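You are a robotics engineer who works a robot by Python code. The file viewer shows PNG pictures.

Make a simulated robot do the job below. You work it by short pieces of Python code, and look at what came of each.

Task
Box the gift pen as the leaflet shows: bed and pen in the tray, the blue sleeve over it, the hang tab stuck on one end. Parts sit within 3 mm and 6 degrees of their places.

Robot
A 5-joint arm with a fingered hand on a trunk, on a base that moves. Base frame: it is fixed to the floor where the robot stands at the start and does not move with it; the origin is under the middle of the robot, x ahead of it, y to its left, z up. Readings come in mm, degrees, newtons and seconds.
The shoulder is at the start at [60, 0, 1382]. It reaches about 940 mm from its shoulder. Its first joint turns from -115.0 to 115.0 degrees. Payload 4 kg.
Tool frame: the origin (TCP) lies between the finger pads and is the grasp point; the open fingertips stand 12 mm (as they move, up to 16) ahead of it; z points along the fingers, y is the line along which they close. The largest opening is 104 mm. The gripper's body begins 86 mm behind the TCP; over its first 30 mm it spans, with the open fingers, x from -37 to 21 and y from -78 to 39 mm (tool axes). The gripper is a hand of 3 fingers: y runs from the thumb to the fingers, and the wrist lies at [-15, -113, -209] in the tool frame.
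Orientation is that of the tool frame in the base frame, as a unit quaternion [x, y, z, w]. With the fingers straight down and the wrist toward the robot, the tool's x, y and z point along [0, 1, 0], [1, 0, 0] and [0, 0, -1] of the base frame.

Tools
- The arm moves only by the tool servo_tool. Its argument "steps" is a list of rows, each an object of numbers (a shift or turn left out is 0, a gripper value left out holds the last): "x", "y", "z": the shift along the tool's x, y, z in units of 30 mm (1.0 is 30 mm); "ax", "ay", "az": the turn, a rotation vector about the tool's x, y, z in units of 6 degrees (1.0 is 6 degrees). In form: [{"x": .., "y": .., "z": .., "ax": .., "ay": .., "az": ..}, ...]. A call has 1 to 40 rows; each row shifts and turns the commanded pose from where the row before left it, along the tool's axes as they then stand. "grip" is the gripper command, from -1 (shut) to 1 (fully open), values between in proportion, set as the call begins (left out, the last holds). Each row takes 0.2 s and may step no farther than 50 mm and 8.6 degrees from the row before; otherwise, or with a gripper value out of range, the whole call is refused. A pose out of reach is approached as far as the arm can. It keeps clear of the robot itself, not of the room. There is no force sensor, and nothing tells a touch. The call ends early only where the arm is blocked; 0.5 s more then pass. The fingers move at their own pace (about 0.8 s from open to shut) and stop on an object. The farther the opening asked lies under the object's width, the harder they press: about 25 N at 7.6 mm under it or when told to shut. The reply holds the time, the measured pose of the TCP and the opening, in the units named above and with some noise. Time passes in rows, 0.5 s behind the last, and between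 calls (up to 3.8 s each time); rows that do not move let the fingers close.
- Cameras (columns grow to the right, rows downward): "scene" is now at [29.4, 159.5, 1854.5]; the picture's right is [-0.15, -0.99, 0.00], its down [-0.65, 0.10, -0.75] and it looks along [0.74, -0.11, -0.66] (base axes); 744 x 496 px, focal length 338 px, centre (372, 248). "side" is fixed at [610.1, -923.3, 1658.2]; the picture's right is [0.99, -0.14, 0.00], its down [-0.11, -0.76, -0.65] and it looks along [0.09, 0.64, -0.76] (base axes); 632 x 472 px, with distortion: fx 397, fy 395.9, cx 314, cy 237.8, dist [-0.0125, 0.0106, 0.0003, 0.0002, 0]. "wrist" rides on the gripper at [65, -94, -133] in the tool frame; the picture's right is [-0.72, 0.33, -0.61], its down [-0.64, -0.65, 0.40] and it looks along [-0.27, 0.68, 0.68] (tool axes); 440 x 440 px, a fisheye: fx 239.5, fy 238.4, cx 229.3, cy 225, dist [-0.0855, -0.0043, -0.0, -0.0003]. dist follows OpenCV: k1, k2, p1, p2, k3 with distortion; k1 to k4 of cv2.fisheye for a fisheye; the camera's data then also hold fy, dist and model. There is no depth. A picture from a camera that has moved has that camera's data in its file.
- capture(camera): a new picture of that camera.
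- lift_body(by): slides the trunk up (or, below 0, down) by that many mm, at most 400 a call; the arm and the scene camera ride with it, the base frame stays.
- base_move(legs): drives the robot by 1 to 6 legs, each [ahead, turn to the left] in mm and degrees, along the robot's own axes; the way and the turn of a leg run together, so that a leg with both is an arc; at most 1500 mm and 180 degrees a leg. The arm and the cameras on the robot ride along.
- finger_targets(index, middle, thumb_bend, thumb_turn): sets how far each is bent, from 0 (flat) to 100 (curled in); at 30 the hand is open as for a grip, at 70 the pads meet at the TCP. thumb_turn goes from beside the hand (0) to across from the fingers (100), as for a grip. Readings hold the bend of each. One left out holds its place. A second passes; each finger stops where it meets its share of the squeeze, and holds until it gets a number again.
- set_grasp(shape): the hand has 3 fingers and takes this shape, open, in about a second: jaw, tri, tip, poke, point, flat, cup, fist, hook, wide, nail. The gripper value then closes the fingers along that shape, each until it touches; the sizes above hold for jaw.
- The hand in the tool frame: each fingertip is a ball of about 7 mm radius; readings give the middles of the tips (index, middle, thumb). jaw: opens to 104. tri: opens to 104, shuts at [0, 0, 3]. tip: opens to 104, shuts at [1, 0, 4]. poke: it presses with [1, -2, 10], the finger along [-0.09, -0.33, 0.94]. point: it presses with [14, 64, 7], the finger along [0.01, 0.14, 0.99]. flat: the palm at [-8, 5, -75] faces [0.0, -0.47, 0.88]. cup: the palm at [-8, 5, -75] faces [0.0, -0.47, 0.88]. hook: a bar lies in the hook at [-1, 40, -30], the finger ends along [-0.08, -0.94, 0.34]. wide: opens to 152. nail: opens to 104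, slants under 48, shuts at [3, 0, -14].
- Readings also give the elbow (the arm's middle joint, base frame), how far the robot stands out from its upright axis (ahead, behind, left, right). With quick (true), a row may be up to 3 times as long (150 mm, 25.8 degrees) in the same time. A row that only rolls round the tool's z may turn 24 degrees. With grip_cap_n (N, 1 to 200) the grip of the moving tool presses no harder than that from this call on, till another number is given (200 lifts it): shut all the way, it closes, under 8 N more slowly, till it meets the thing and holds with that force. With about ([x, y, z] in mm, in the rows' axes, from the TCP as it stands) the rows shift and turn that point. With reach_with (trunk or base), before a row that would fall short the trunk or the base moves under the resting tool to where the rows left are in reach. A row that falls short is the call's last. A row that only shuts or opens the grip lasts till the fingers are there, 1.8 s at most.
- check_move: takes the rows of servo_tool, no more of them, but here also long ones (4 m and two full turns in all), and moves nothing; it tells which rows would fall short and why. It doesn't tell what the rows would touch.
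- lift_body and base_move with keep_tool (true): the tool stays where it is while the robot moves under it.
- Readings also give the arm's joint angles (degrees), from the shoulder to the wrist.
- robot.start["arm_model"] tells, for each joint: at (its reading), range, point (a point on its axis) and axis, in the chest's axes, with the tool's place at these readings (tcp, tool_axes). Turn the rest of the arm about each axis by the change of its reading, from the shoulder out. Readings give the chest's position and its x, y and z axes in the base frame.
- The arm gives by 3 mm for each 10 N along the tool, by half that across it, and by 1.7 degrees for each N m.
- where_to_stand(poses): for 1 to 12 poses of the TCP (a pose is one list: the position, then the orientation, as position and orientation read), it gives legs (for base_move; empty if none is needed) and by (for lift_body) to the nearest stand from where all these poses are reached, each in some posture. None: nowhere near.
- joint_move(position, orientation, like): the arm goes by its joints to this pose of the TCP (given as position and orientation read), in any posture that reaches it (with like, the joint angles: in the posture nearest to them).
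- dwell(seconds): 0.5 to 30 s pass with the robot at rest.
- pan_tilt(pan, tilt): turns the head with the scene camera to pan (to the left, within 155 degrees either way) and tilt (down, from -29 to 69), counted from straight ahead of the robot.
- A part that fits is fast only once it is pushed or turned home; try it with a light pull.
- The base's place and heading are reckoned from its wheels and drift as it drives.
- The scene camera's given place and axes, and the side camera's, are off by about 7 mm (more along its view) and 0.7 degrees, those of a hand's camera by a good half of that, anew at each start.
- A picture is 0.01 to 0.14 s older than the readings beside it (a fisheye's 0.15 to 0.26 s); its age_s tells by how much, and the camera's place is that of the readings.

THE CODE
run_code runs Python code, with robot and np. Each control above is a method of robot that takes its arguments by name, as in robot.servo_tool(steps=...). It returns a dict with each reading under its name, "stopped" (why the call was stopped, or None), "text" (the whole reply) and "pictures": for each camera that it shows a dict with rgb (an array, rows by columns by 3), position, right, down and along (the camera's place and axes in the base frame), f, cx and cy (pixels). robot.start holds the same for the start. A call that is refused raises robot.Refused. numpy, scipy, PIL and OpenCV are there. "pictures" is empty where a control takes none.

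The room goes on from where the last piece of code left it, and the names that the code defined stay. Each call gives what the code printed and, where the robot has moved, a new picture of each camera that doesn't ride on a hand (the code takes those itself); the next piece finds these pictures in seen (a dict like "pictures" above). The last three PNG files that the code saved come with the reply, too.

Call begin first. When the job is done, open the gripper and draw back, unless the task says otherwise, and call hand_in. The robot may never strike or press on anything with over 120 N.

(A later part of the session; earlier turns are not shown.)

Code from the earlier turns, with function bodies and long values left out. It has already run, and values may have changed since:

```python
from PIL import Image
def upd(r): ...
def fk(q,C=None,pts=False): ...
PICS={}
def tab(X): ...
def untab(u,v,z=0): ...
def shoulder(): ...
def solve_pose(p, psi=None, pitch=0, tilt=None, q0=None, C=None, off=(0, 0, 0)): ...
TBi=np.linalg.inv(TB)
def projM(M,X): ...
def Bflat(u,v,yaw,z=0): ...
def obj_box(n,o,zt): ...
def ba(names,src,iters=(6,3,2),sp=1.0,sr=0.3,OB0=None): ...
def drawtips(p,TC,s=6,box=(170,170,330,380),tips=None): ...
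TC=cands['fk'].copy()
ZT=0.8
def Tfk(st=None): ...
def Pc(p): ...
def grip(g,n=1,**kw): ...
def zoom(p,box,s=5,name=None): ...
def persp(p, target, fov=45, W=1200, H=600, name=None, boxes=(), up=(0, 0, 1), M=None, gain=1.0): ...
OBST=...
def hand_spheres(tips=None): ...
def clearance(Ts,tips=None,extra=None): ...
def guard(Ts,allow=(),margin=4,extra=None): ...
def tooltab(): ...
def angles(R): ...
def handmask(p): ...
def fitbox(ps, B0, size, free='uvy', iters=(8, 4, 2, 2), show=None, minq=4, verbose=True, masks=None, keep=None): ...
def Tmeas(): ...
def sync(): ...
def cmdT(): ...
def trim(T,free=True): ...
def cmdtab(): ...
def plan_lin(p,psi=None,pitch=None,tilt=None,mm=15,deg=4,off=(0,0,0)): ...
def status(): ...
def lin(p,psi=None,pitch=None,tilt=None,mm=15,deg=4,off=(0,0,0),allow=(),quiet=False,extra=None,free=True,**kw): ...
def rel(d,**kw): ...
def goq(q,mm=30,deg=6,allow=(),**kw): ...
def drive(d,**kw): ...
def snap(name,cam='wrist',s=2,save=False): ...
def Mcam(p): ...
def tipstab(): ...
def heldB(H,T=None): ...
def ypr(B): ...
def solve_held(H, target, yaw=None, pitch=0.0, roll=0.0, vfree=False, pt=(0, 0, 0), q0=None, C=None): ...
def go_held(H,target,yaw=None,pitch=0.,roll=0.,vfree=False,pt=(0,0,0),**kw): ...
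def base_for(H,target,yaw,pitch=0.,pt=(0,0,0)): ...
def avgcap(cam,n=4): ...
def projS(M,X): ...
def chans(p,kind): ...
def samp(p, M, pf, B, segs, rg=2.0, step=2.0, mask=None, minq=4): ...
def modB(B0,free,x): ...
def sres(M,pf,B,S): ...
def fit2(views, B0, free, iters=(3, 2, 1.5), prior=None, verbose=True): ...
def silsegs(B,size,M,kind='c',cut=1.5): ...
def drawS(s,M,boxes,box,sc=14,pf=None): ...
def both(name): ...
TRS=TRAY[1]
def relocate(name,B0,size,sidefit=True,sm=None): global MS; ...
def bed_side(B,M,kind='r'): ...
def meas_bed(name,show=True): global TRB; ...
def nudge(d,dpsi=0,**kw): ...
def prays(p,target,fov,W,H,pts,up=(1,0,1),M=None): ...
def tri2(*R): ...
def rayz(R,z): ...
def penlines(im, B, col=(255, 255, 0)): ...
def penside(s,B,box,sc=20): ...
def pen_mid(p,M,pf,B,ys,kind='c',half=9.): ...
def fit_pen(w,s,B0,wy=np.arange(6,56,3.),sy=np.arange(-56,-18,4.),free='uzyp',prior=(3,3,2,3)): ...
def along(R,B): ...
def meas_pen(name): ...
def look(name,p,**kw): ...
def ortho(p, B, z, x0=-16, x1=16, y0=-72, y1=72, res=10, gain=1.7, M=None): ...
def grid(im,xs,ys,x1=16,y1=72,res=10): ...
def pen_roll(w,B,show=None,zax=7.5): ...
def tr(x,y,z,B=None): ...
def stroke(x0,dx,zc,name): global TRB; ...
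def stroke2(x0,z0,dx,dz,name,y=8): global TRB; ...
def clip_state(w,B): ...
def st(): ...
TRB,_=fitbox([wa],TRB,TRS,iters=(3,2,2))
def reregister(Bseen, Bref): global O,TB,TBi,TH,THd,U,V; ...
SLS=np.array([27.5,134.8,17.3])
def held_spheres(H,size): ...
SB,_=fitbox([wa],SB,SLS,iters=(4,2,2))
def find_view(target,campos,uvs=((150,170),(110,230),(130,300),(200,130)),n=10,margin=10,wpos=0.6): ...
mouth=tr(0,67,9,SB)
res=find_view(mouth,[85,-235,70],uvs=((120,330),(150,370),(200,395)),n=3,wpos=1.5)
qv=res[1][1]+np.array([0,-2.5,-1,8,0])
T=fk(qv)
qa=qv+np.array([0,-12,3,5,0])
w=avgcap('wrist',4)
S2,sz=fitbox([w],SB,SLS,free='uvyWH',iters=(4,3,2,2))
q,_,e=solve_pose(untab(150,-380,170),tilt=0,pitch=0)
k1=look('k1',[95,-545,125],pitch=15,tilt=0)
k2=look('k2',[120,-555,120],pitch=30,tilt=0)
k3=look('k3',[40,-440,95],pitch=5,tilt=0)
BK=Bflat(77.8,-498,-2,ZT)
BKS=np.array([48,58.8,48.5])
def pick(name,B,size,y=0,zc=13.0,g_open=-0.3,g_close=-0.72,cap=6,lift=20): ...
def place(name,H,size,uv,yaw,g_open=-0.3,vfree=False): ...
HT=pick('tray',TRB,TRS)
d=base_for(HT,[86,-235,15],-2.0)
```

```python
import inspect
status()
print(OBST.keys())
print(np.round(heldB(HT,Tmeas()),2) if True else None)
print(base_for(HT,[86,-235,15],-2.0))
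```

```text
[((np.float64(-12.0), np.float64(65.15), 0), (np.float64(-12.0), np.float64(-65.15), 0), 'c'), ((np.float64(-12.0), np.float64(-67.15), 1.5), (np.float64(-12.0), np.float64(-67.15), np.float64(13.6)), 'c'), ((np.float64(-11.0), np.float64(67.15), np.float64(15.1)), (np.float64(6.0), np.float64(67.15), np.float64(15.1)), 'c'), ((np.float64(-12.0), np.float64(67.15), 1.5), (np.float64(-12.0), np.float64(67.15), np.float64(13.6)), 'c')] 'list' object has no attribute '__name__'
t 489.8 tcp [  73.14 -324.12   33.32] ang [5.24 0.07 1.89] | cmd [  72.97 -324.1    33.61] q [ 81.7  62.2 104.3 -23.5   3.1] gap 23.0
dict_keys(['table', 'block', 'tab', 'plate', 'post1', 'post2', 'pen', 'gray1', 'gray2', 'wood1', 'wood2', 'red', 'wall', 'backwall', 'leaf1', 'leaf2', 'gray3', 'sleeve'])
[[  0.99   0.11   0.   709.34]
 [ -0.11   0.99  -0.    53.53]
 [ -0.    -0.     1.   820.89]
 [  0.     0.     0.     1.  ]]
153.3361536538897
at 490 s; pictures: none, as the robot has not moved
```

```python
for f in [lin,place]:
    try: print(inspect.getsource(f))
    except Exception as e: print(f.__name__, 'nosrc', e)
import dis
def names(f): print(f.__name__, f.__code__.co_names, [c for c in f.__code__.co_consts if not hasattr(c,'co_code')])
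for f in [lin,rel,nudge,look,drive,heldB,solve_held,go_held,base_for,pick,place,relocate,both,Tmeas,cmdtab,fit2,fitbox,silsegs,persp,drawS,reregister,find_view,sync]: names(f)
print(np.round(HT,3)); print(np.round(heldB(HT),2)); print(np.round(SB,2), SLS, TRS, np.round(BK,2), BKS)
for k,v in OBST.items(): print(k, v if not isinstance(v,tuple) else [np.round(a,1).tolist() if hasattr(a,'shape') else a for a in v])
```

```text
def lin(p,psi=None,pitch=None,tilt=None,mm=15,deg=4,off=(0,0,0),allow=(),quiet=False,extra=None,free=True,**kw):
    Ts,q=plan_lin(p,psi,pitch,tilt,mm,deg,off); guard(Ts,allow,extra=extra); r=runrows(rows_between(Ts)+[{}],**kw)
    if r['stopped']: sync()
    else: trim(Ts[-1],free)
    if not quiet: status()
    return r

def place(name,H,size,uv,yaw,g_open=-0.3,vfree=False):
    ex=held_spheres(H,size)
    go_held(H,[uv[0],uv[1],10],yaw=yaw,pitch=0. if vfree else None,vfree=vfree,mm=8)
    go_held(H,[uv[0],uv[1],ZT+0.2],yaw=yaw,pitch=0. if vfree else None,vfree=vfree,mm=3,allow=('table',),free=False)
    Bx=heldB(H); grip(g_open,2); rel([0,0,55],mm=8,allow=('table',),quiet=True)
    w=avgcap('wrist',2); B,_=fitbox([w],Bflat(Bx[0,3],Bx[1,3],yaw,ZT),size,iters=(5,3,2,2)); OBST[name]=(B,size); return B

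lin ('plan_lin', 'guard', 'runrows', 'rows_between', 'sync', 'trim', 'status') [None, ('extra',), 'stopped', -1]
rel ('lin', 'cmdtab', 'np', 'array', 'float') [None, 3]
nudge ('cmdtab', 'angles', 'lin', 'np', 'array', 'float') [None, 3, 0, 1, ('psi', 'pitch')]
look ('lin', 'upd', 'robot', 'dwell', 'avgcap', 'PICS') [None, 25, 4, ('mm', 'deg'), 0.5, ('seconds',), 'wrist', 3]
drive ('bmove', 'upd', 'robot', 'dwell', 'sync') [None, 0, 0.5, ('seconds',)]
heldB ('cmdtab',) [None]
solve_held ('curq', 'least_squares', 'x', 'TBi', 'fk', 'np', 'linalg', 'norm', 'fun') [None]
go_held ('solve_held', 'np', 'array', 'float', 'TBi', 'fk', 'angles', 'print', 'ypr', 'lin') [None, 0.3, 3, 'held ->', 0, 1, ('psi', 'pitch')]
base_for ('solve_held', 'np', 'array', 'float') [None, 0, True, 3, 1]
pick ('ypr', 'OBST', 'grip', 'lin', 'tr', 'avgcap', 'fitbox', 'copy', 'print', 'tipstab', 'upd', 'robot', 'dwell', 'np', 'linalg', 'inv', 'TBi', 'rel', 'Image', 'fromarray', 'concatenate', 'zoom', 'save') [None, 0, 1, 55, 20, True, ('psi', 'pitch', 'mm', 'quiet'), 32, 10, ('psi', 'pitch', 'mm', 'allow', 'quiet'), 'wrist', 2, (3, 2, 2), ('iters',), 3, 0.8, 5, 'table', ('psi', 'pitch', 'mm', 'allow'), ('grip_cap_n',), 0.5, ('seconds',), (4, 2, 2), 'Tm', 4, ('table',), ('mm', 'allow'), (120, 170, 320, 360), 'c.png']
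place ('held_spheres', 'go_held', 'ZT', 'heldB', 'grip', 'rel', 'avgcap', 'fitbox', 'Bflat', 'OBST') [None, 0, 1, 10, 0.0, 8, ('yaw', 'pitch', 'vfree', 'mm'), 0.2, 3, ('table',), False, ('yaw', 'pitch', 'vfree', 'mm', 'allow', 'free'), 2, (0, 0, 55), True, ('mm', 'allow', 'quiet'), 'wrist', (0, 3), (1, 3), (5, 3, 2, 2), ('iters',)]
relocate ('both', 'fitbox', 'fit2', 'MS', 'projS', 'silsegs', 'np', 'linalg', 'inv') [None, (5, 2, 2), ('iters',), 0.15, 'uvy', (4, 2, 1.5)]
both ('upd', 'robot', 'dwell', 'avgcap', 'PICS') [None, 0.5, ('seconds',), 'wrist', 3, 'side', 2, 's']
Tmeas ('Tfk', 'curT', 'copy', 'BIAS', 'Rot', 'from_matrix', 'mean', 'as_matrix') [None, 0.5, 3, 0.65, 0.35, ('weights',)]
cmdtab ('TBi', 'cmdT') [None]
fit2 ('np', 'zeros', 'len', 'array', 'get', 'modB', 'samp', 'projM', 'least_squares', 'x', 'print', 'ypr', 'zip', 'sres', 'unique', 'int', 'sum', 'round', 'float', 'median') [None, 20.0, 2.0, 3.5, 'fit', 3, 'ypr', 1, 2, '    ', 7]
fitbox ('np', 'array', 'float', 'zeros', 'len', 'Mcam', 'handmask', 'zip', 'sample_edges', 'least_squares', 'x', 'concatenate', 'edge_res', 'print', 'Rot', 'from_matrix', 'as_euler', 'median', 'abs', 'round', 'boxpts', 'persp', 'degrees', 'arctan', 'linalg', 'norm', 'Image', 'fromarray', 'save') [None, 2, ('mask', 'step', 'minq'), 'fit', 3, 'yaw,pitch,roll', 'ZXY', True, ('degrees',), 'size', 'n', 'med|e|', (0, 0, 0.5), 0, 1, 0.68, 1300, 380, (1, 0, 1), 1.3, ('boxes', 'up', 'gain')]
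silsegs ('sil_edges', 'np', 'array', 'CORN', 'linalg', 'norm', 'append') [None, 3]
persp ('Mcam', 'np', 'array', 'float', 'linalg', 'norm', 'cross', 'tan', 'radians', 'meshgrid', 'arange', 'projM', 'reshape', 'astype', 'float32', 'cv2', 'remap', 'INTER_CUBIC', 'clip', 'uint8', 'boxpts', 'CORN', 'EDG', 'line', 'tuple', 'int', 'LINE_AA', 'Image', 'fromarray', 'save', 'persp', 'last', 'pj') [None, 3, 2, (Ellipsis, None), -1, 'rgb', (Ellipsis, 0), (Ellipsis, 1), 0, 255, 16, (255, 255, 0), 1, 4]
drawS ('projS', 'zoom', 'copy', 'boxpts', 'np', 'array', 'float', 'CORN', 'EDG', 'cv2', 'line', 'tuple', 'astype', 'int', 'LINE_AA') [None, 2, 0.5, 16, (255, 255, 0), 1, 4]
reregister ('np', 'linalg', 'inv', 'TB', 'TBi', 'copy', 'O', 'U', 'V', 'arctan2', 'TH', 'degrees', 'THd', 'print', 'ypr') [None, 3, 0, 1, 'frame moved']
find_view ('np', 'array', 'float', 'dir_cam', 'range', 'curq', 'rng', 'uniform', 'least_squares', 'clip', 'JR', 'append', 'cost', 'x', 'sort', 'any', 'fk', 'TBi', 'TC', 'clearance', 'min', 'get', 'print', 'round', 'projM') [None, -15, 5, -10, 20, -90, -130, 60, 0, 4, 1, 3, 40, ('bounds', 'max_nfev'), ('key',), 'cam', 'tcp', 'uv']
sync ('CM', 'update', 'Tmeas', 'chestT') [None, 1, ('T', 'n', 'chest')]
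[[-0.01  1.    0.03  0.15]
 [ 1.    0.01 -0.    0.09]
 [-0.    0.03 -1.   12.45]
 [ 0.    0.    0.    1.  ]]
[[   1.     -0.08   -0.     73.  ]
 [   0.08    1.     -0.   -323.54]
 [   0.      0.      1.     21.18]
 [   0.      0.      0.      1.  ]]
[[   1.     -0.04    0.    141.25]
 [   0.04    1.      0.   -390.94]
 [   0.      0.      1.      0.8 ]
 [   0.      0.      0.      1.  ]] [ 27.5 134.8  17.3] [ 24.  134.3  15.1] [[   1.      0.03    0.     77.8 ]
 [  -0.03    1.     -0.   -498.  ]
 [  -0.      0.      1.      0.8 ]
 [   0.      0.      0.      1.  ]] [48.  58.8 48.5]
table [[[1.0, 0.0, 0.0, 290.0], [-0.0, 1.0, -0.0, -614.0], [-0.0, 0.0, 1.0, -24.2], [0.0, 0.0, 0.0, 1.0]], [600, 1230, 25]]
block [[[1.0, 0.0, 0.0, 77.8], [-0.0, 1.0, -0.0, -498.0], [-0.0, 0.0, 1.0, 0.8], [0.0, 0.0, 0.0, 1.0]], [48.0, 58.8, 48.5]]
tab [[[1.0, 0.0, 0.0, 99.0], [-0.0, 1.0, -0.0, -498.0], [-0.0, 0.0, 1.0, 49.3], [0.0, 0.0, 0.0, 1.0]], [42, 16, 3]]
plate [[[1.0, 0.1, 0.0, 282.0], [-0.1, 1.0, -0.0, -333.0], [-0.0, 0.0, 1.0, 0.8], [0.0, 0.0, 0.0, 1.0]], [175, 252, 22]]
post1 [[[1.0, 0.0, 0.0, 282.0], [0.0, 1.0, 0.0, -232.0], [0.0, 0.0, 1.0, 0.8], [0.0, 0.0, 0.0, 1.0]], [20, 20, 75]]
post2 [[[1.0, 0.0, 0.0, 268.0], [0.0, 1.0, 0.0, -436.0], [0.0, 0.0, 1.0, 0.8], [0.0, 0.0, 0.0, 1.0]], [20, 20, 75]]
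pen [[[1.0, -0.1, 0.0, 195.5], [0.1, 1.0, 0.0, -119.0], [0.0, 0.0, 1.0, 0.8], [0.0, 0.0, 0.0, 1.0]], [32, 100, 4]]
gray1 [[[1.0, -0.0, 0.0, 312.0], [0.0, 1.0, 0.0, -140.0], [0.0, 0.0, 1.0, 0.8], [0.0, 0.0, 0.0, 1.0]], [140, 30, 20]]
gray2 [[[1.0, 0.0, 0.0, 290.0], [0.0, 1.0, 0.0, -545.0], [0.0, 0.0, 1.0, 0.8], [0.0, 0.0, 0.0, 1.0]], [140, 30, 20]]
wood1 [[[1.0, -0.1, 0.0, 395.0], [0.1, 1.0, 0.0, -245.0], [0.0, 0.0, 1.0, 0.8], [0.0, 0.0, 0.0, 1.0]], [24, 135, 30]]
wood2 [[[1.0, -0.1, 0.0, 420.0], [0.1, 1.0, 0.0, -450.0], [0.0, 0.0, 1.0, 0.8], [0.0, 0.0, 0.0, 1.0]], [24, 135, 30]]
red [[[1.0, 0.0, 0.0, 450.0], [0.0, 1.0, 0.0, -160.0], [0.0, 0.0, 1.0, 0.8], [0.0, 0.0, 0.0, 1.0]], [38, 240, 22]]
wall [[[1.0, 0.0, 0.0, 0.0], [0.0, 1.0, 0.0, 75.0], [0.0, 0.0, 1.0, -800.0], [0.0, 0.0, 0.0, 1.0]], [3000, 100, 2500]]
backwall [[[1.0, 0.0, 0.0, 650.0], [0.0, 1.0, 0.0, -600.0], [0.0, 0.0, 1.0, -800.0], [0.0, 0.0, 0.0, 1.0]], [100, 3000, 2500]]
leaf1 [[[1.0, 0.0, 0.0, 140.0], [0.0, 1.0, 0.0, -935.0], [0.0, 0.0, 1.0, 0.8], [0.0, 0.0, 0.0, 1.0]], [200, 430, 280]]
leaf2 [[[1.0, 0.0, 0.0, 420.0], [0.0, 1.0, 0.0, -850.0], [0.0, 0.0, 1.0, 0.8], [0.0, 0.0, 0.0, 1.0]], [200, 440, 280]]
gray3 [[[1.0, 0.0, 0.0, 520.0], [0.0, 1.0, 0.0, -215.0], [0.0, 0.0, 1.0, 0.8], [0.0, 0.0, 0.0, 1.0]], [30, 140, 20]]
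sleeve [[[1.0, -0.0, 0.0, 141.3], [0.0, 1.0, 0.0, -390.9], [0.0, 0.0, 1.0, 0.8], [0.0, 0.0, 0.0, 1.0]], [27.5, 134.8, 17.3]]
at 490 s; pictures: none, as the robot has not moved
```

```python
drive(153)
status()
TRB=place('tray',HT,TRS,(86,-235),-2.0,vfree=True)
w=avgcap('wrist',3); persp(w,TRB[:3,3]+[0,0,8],60,1300,500,'a.png',boxes=[(TRB,TRS)],up=(1,0,1),gain=1.3)
```

```text
base tab [-468.42 -326.13] hd 89.7296633927208 shoulder [-468.84 -264.98  452.16] tcp [  74.08 -171.54   32.9 ]
t 491.9 tcp [  73.89 -172.61   32.73] ang [5.39 0.01 1.9 ] | cmd [  73.89 -172.61   32.73] q [ 81.7  62.2 104.3 -23.5   3.1] gap 22.6
held -> [  86.   -238.72   10.  ] [-2.  0.  0.]
t 494.2 tcp [  85.2  -239.12   22.56] ang [-1.47  0.26  1.81] | cmd [  85.56 -239.2    22.5 ] q [ 88.7  64.  102.3 -23.1   3. ] gap 24.1
held -> [  86.   -238.59    1.  ] [-2. -0. -0.]
t 495.2 tcp [  85.99 -239.43   14.  ] ang [-1.47  0.19  1.82] | cmd [  85.91 -239.15   13.44] q [ 88.7  65.4 101.3 -23.6   3. ] gap 24.1
gap 37.2 bend [56.0, 56.0, 55.0, 100.0] tips [[7.8, 24.9, 4.3], [-9.0, 25.6, 4.0], [0.4, -25.6, 2.0]] 
fit [  85.54 -238.84    0.8 ] yaw,pitch,roll [-2.85  0.    0.  ] size [ 24.  134.3  15.1] n 118 med|e| 0.2
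at 498 s; pictures: scene, side, a.png
```

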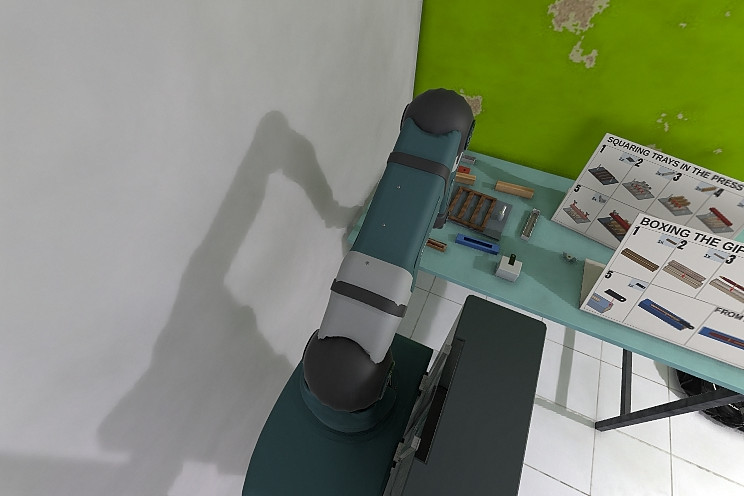

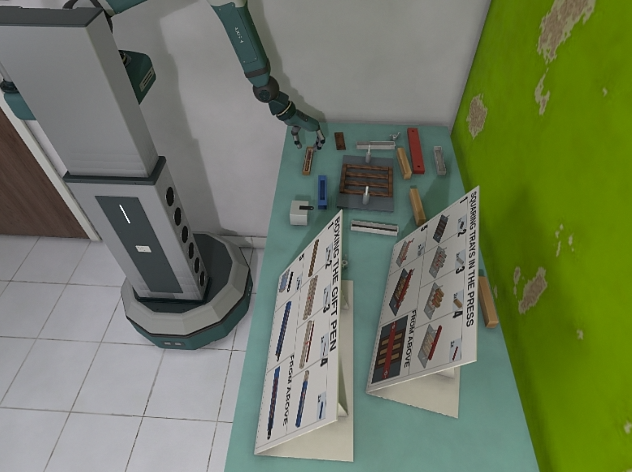

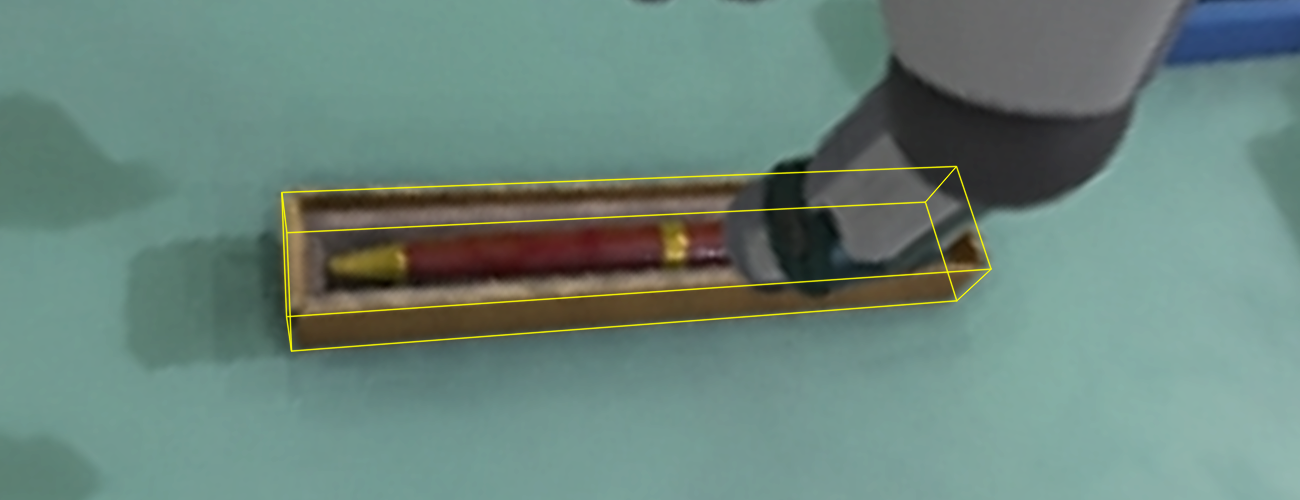

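```python
rel([0,0,30],quiet=True)
H0=HT.copy(); H0[:3,:3]=np.array([[0,1,0],[1,0,0],[0,0,-1.]])
d=base_for(H0,[SB[0,3],SB[1,3],0.8],2.3); print(d)
drive(d)
w=look('s1',tr(0,0,75,SB),psi=2.3,pitch=0)
B,_=fitbox([w],SB,SLS,iters=(6,3,2,2),show='a.png')
Image.fromarray(zoom(w,(0,0,440,440),2)).save('b.png')
```

```text
-164.75515332757104
base tab [-471.21 -489.87] hd 89.52966339272078 shoulder [-470.31 -430.66  451.54] tcp [  85.44 -400.27   97.9 ]
t 502.6 tcp [ 139.63 -389.53   75.74] ang [2.22 0.07 0.14] | cmd [ 140.44 -390.24   75.77] q [ 87.4  59.9  94.8 -11.6   0.2] gap 36.7
fit [ 140.55 -390.67    0.8 ] yaw,pitch,roll [2.35 0.   0.  ] size [ 27.5 134.8  17.3] n 128 med|e| 0.21
at 503 s; pictures: scene, side, a.png, b.png
```

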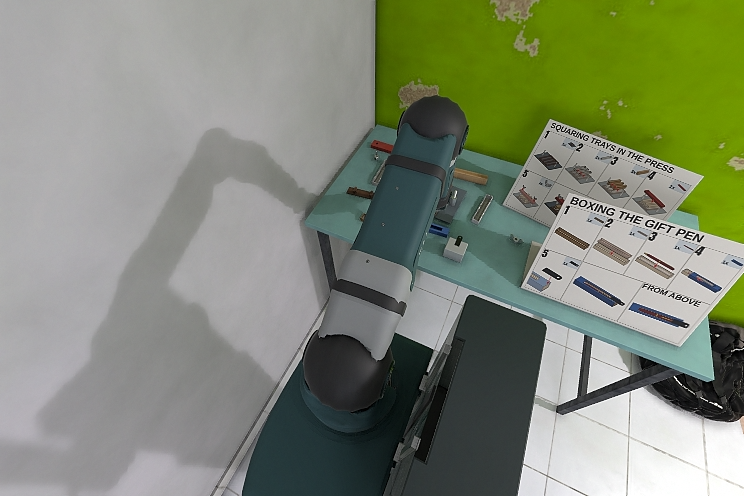

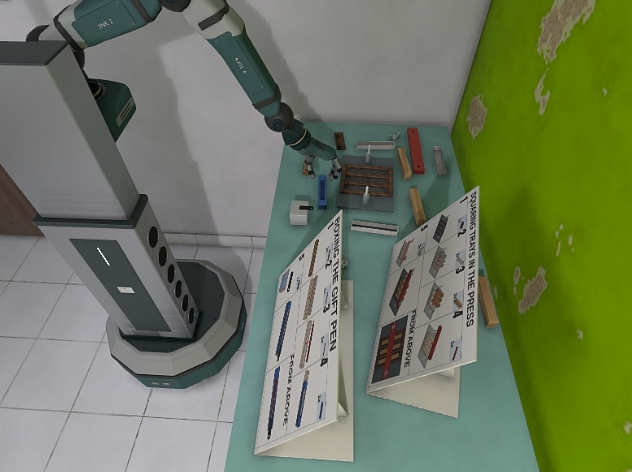

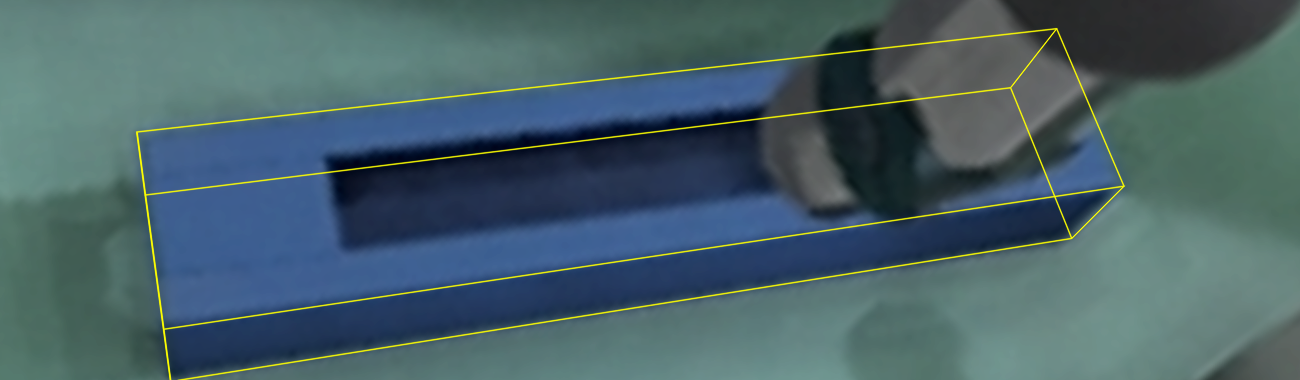

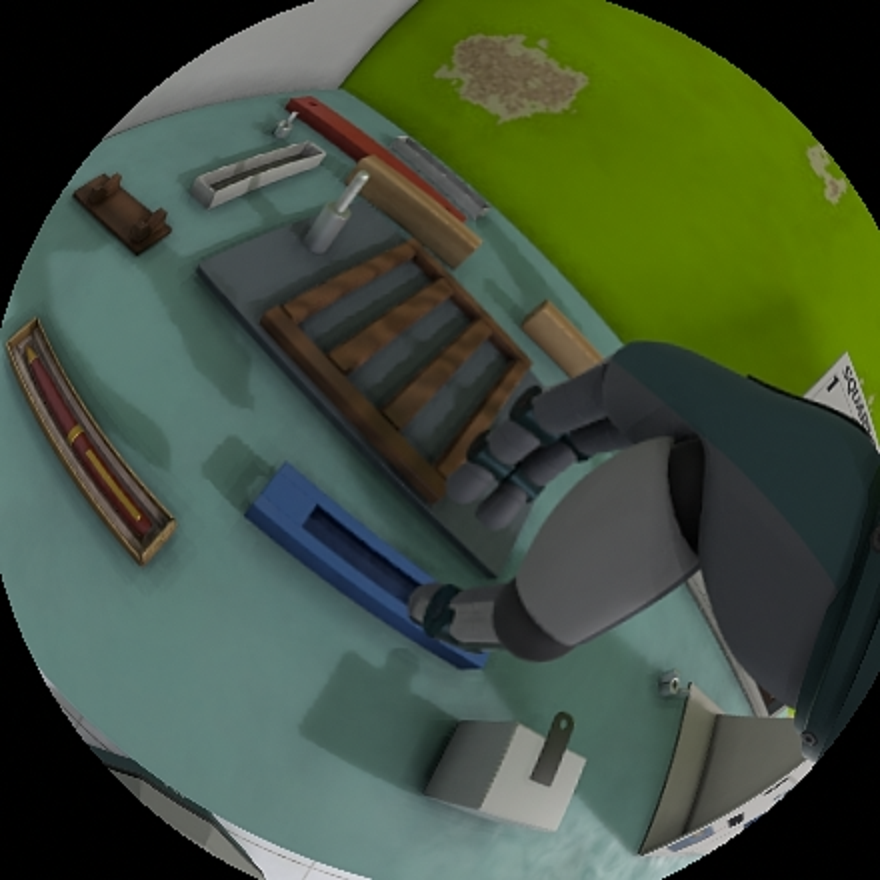

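```python
Bk,sz=fitbox([w],BK,BKS,iters=(4,2,2),show='a.png')
Bt,_=fitbox([w],TRB,TRS,iters=(4,2,2))
SB=B
HS=pick('sleeve',SB,SLS,zc=13.5,g_open=-0.15,g_close=-0.65,cap=5)
print(np.round(HS,3))
```

```text
fit [  76.44 -491.54    0.8 ] yaw,pitch,roll [-0.21  0.    0.  ] size [48.  58.8 48.5] n 82 med|e| 0.29
fit [  86.7  -236.59    0.8 ] yaw,pitch,roll [-2.78  0.    0.  ] size [ 24.  134.3  15.1] n 135 med|e| 0.18
gap 43.2 bend [53.0, 53.0, 53.0, 100.0] tips [[7.7, 28.4, 4.3], [-8.8, 29.5, 3.9], [0.3, -30.1, 2.7]] 
fit [ 139.33 -390.57    0.8 ] yaw,pitch,roll [1.82 0.   0.  ] size [ 27.5 134.8  17.3] n 95 med|e| 0.31
t 506.6 tcp [ 140.93 -390.59   14.35] ang [2.21 0.01 0.1 ] | cmd [ 140.78 -390.59   14.31] q [ 87.5  69.1  88.7 -14.8   0.1] gap 43.2
fit [ 139.47 -391.07    0.8 ] yaw,pitch,roll [1.79 0.   0.  ] size [ 27.5 134.8  17.3] n 76 med|e| 0.3
[[ 29.82   8.34   9.26]
 [ 31.04  -8.15   9.63]
 [-28.63   0.51  10.86]]
gap 26.5 bend [61.0, 61.0, 60.0, 100.0] tips [[9.1, 19.1, 3.8], [-9.3, 19.4, 3.8], [0.5, -19.6, 2.0]] 
fit [ 141.13 -390.66    0.8 ] yaw,pitch,roll [2. 0. 0.] size [ 27.5 134.8  17.3] n 66 med|e| 0.03
t 509.5 tcp [ 140.93 -391.14   33.32] ang [2.21 0.07 0.1 ] | cmd [ 140.81 -390.7    34.11] q [ 87.5  66.2  90.8 -13.9   0.1] gap 26.5
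[[-0.    1.    0.   -0.06]
 [ 1.    0.   -0.    0.7 ]
 [-0.    0.   -1.   13.38]
 [ 0.    0.    0.    1.  ]]
at 510 s; pictures: scene, side, a.png, c.png
```

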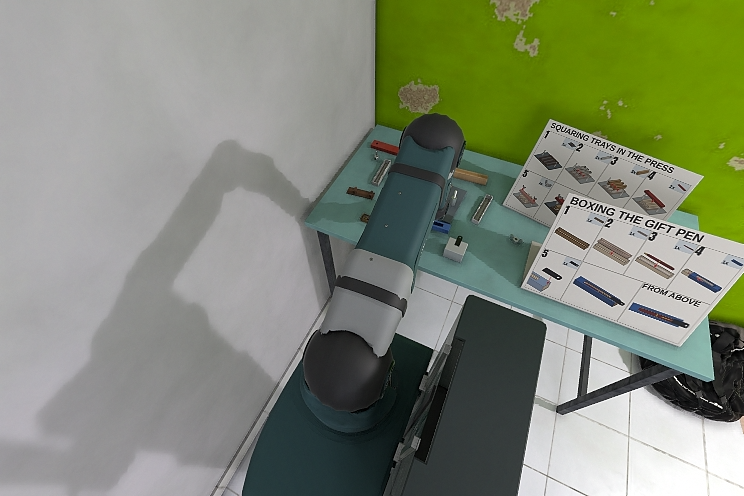

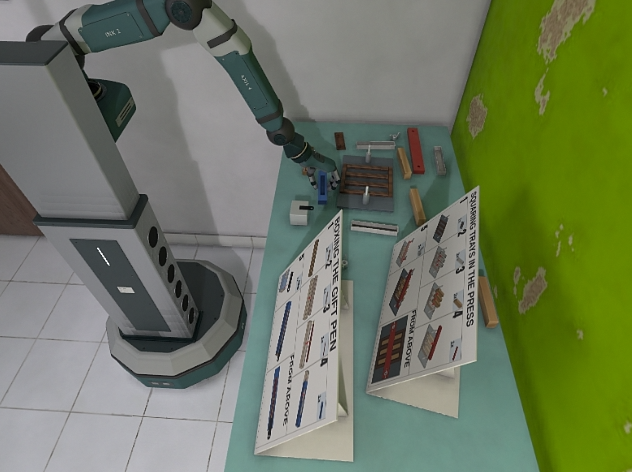

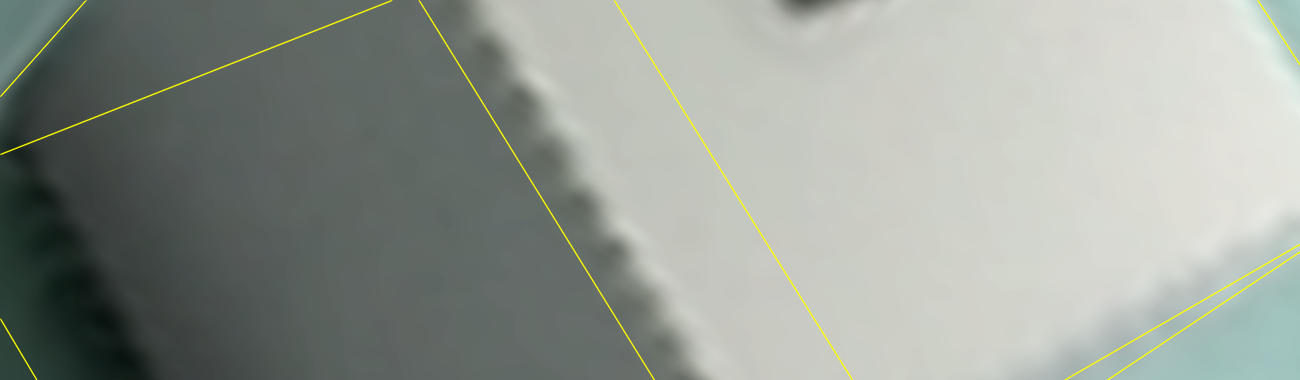

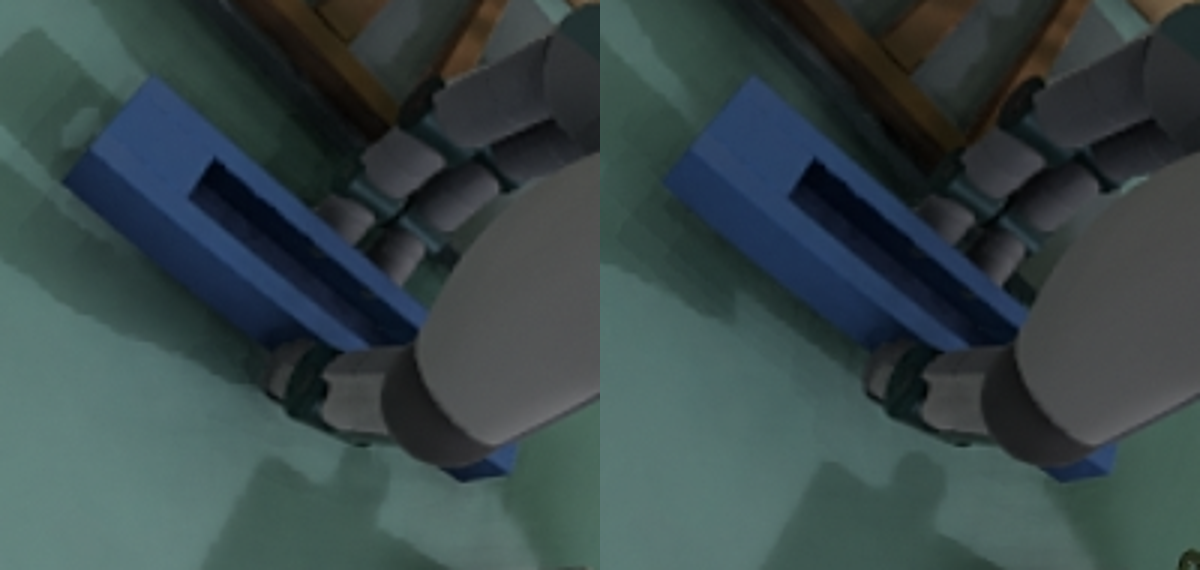

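```python
w1=PICS['s1']; w2=avgcap('wrist',3)
ims=[persp(p,[78,-498,28],42,900,600,boxes=[(BK,BKS)],gain=1.1) for p in (w1,w2)]
Image.fromarray(np.concatenate(ims,1)).save('a.png')
print(list(PICS.keys()))
```

```text
['leaf1', 'leaf2', 'v1', 'v2', 'v3', 'v4', 'c1', 'c2', 'c3', 'c4', 'c5', 'c6', 'c7', 'c9', 'h_jaw', 'h_tip', 'h_nail', 'l0', 'l1', 'l0b', 'l2', 'm1', 'm2', 't1', 't2', 'g0', 'g1', 'g2', 'g3', 'g4', 'g5', 'b1', 'b2', 'b3', 'b4', 'b5', 'b6', 'b7', 'b8', 'b8s', 'b9', 'b9s', 'b10', 'b10s', 'b11_0', 'b11_0s', 'b11_1', 'b11_1s', 'b11_2', 'b11_2s', 'b12', 'b12s', 'b13', 'b13s', 'b14', 'b14s', 'b15', 'b15s', 'b16', 'b16s', 'b17', 'b17s', 'b18', 'p1', 'p2', 'p3', 'p3s', 'p4', 'p4s', 'p5', 'p5s', 'p6', 'p6s', 'p7', 'p7s', 'p8', 'p8s', 'p9', 'p9s', 'p10', 'p10s', 'p11', 'p12', 'p13', 'p14', 'p15', 'p16', 'p17', 'p18', 'p19', 'p20', 'p21', 'p22', 'p23', 'p24', 'r1', 's1', 's2', 's3', 's4', 's4s', 'r2', 'mouth', 'k1', 'k2', 'k3']
at 510 s; pictures: a.png
```

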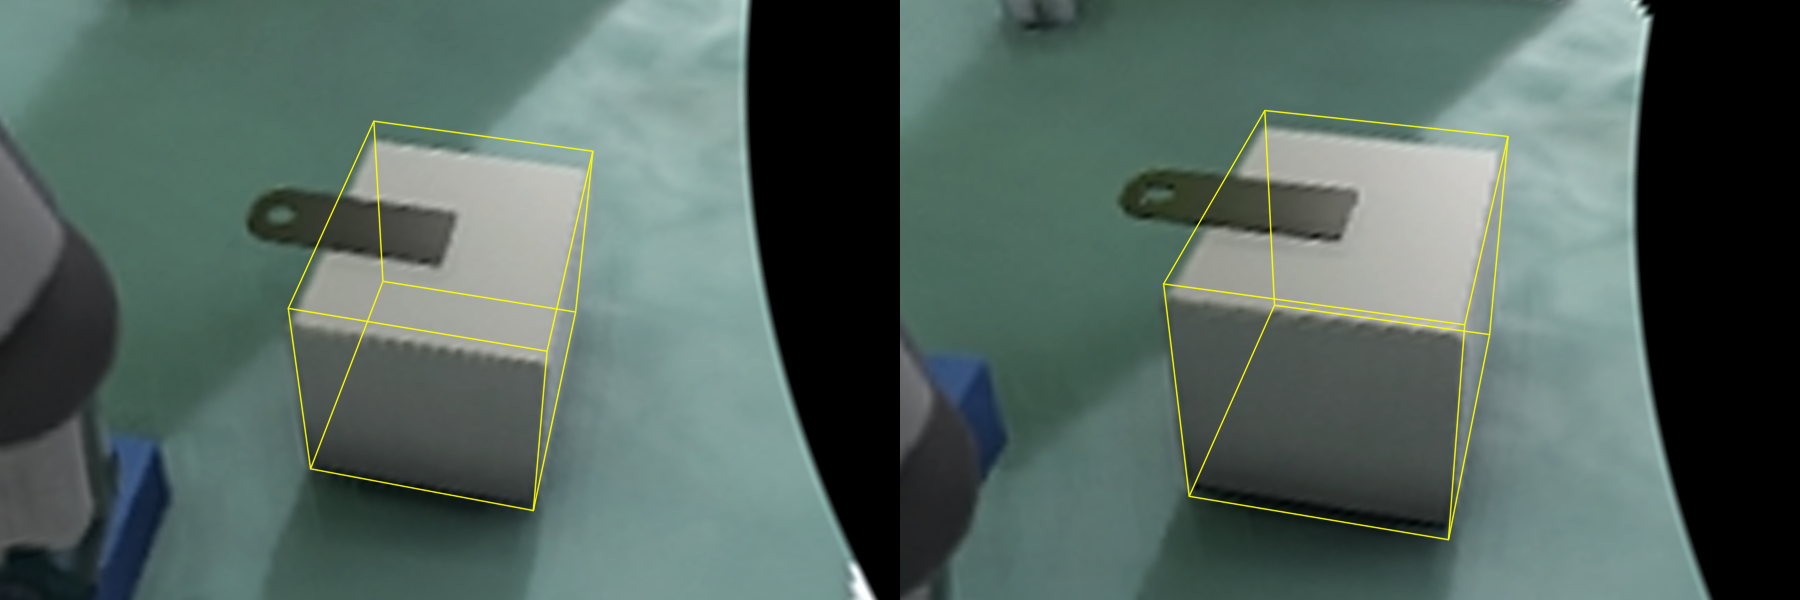

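```python
B0=Bflat(77.8,-497.5,-2,ZT)
Bk,sz=fitbox([w1,w2],B0,[47,55,46],free='uvyWLH',iters=(4,3,2,2))
ims=[persp(p,[78,-498,28],42,900,600,boxes=[(Bk,sz)],gain=1.1) for p in (w1,w2)]
Image.fromarray(np.concatenate(ims,1)).save('a.png')
print('left face centre',tr(0,sz[1]/2,0,Bk))
print(base_for(HS,[81.2,-398,10],-2.0))
```

```text
fit [  77.04 -492.13    0.8 ] yaw,pitch,roll [-1.9  0.   0. ] size [46.93 55.99 48.99] n 151 med|e| 0.12
left face centre [  77.97 -464.14    0.8 ]
33.12723923252105
at 510 s; pictures: a.png
```

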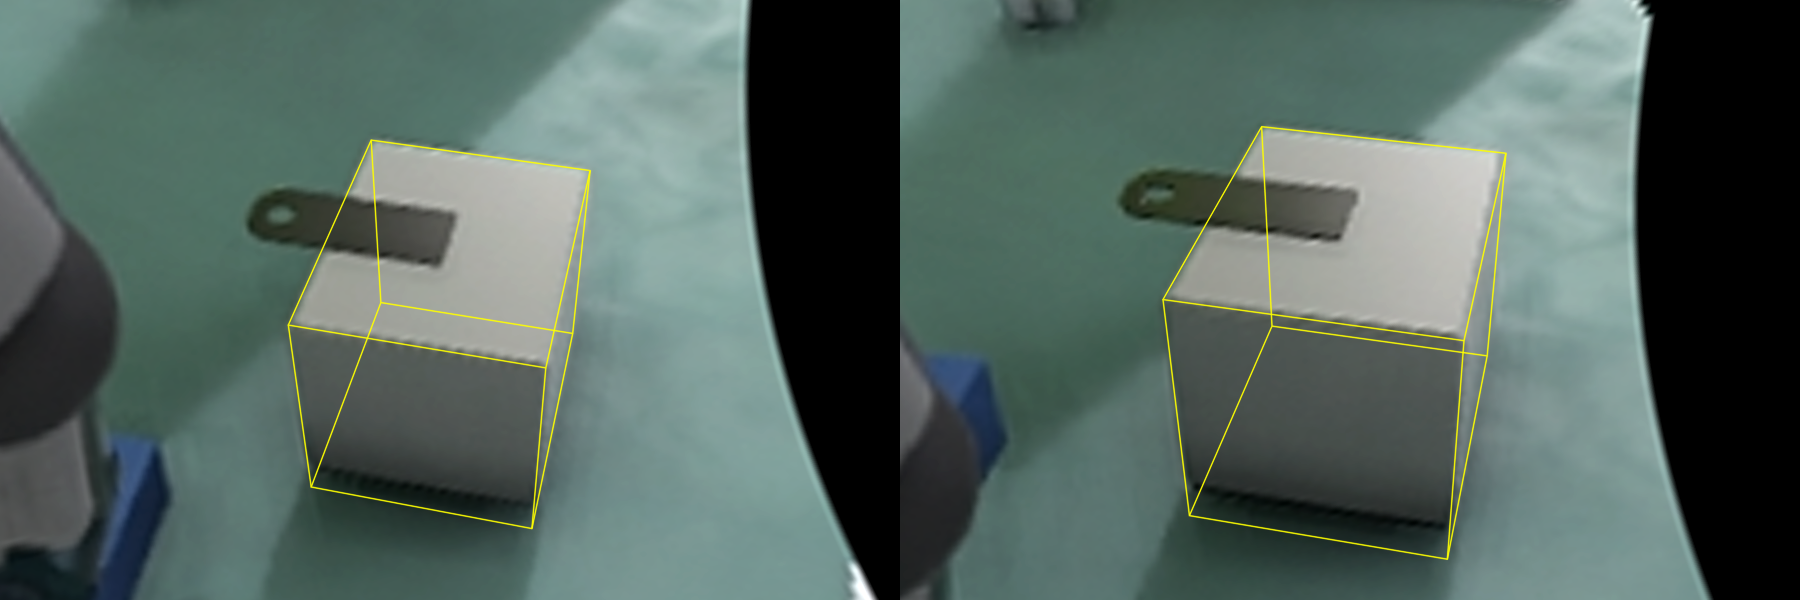

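```python
B0=Bflat(77.8,-498,-2,ZT)
Bk,sz=fitbox([w1,w2],B0,[47,57,45],free='uvyWLH',iters=(2,2,1.5))
ims=[persp(p,[78,-498,28],42,900,600,boxes=[(Bk,sz)],gain=1.1) for p in (w1,w2)]
Image.fromarray(np.concatenate(ims,1)).save('a.png')
print('left face centre',tr(0,sz[1]/2,0,Bk))
ims=[persp(PICS[k],[78,-498,28],36,660,500,boxes=[(Bk,sz)],gain=1.1) for k in ('k1','k2','k3')]
Image.fromarray(np.concatenate(ims,1)).save('b.png')
```

```text
fit [  77.04 -492.12    0.8 ] yaw,pitch,roll [-1.89  0.    0.  ] size [46.93 56.   49.  ] n 151 med|e| 0.12
left face centre [  77.96 -464.14    0.8 ]
at 510 s; pictures: a.png, b.png
```

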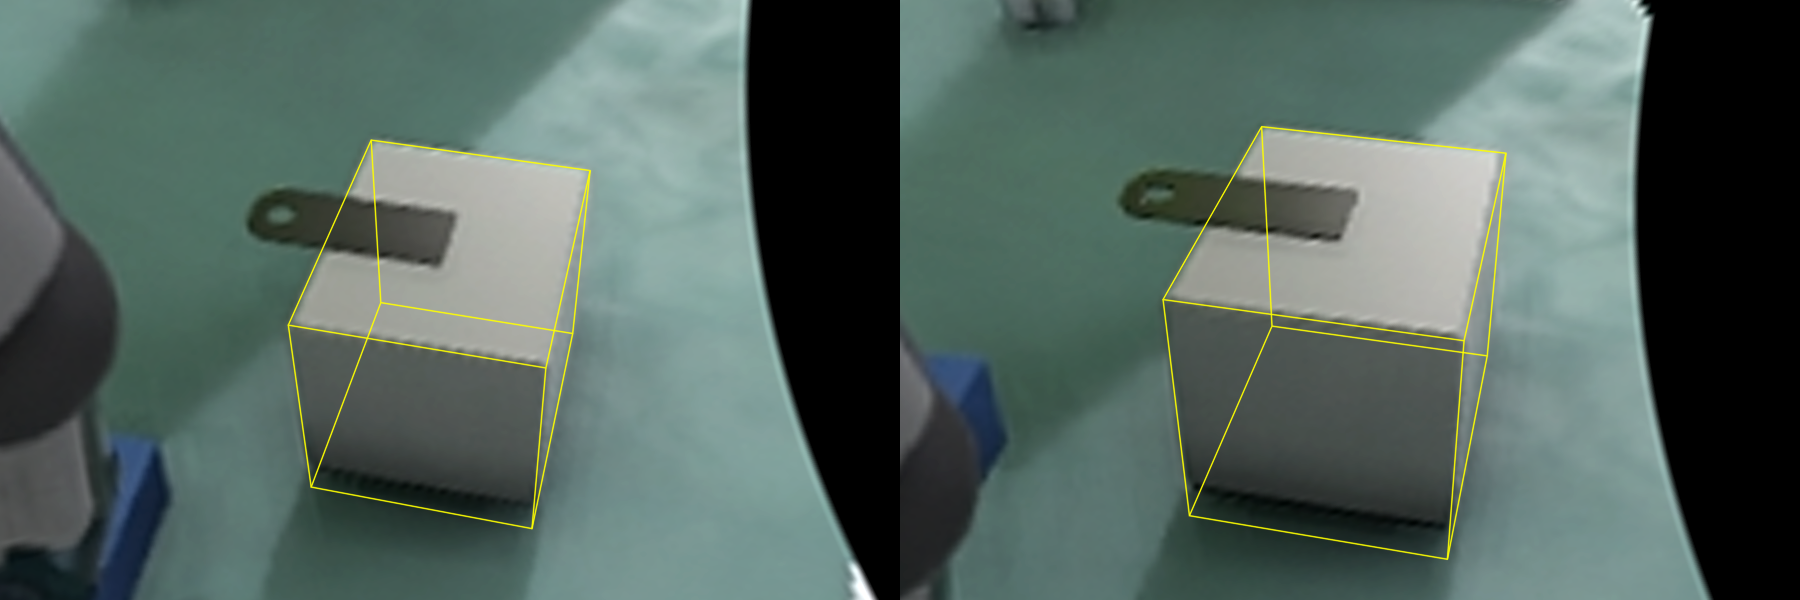

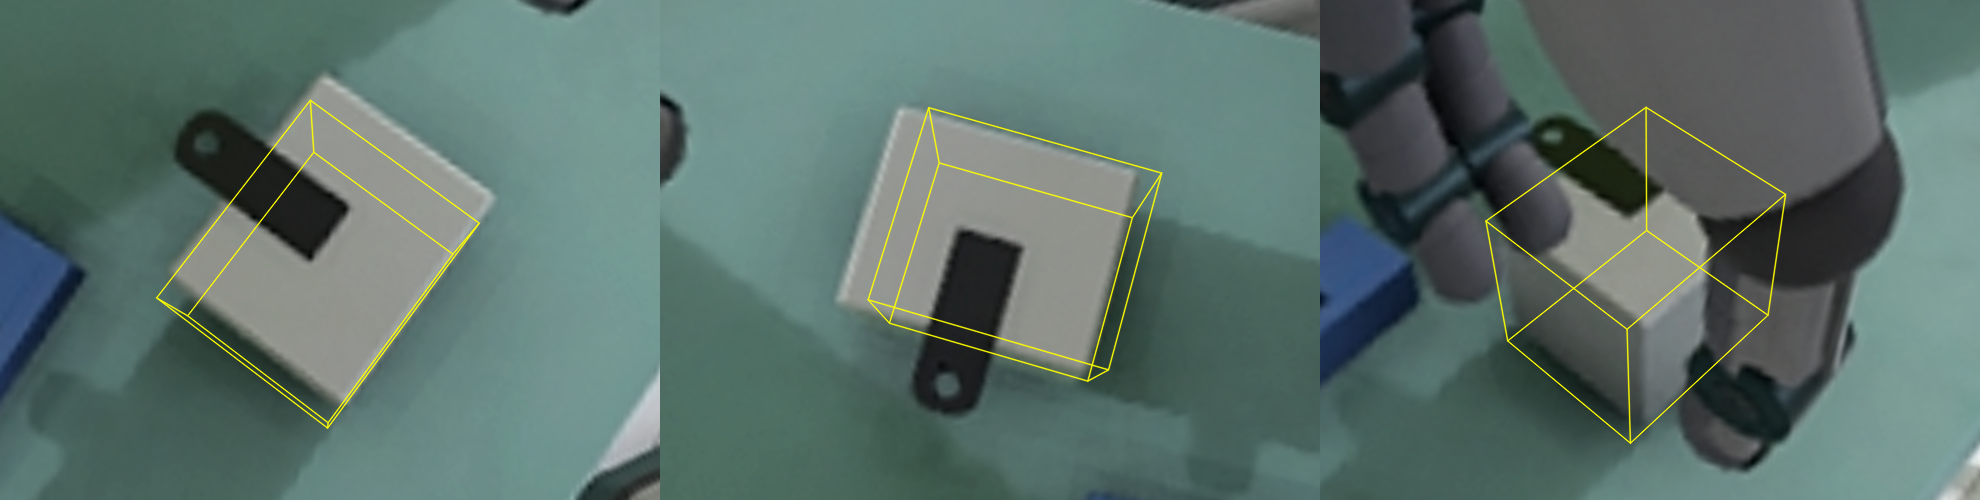

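```python
ps=[w1,w2,PICS['k1'],PICS['k2']]
Bk,sz=fitbox(ps,B0,[47,57,46],free='uvyWLH',iters=(3,2,2,1.5))
ims=[persp(p,[78,-498,28],40,490,400,boxes=[(Bk,sz)],gain=1.1) for p in ps]
Image.fromarray(np.concatenate(ims,1)).save('a.png')
print('left face centre',tr(0,sz[1]/2,0,Bk))
drive(33)
go_held(HS,[81.2,-392,12],yaw=-2,pitch=None,mm=10,extra=held_spheres(HS,SLS))
w=avgcap('wrist',3); PICS['s5']=w
Bh=heldB(HS,TBi@w['Tm'])
persp(w,[80,-470,15],60,1200,700,'b.png',boxes=[(Bk,sz),(Bh,SLS)],gain=1.3)
```

```text
fit [  77.93 -498.17    0.8 ] yaw,pitch,roll [-1.54  0.    0.  ] size [48.95 59.32 44.72] n 321 med|e| 0.24
left face centre [  78.73 -468.52    0.8 ]
base tab [-473.98 -459.22] hd 89.92966339272078 shoulder [-470.72 -397.98  451.78] tcp [ 141.51 -357.93   33.4 ]
held -> [  81.2 -392.    12. ] [-2.    0.51  0.  ]
t 513.2 tcp [  80.12 -392.     25.67] ang [-1.75 -0.01  0.5 ] | cmd [  80.31 -392.03   25.53] q [ 90.9  63.2 103.7 -23.9   0.9] gap 26.5
at 513 s; pictures: scene, side, a.png, b.png
```

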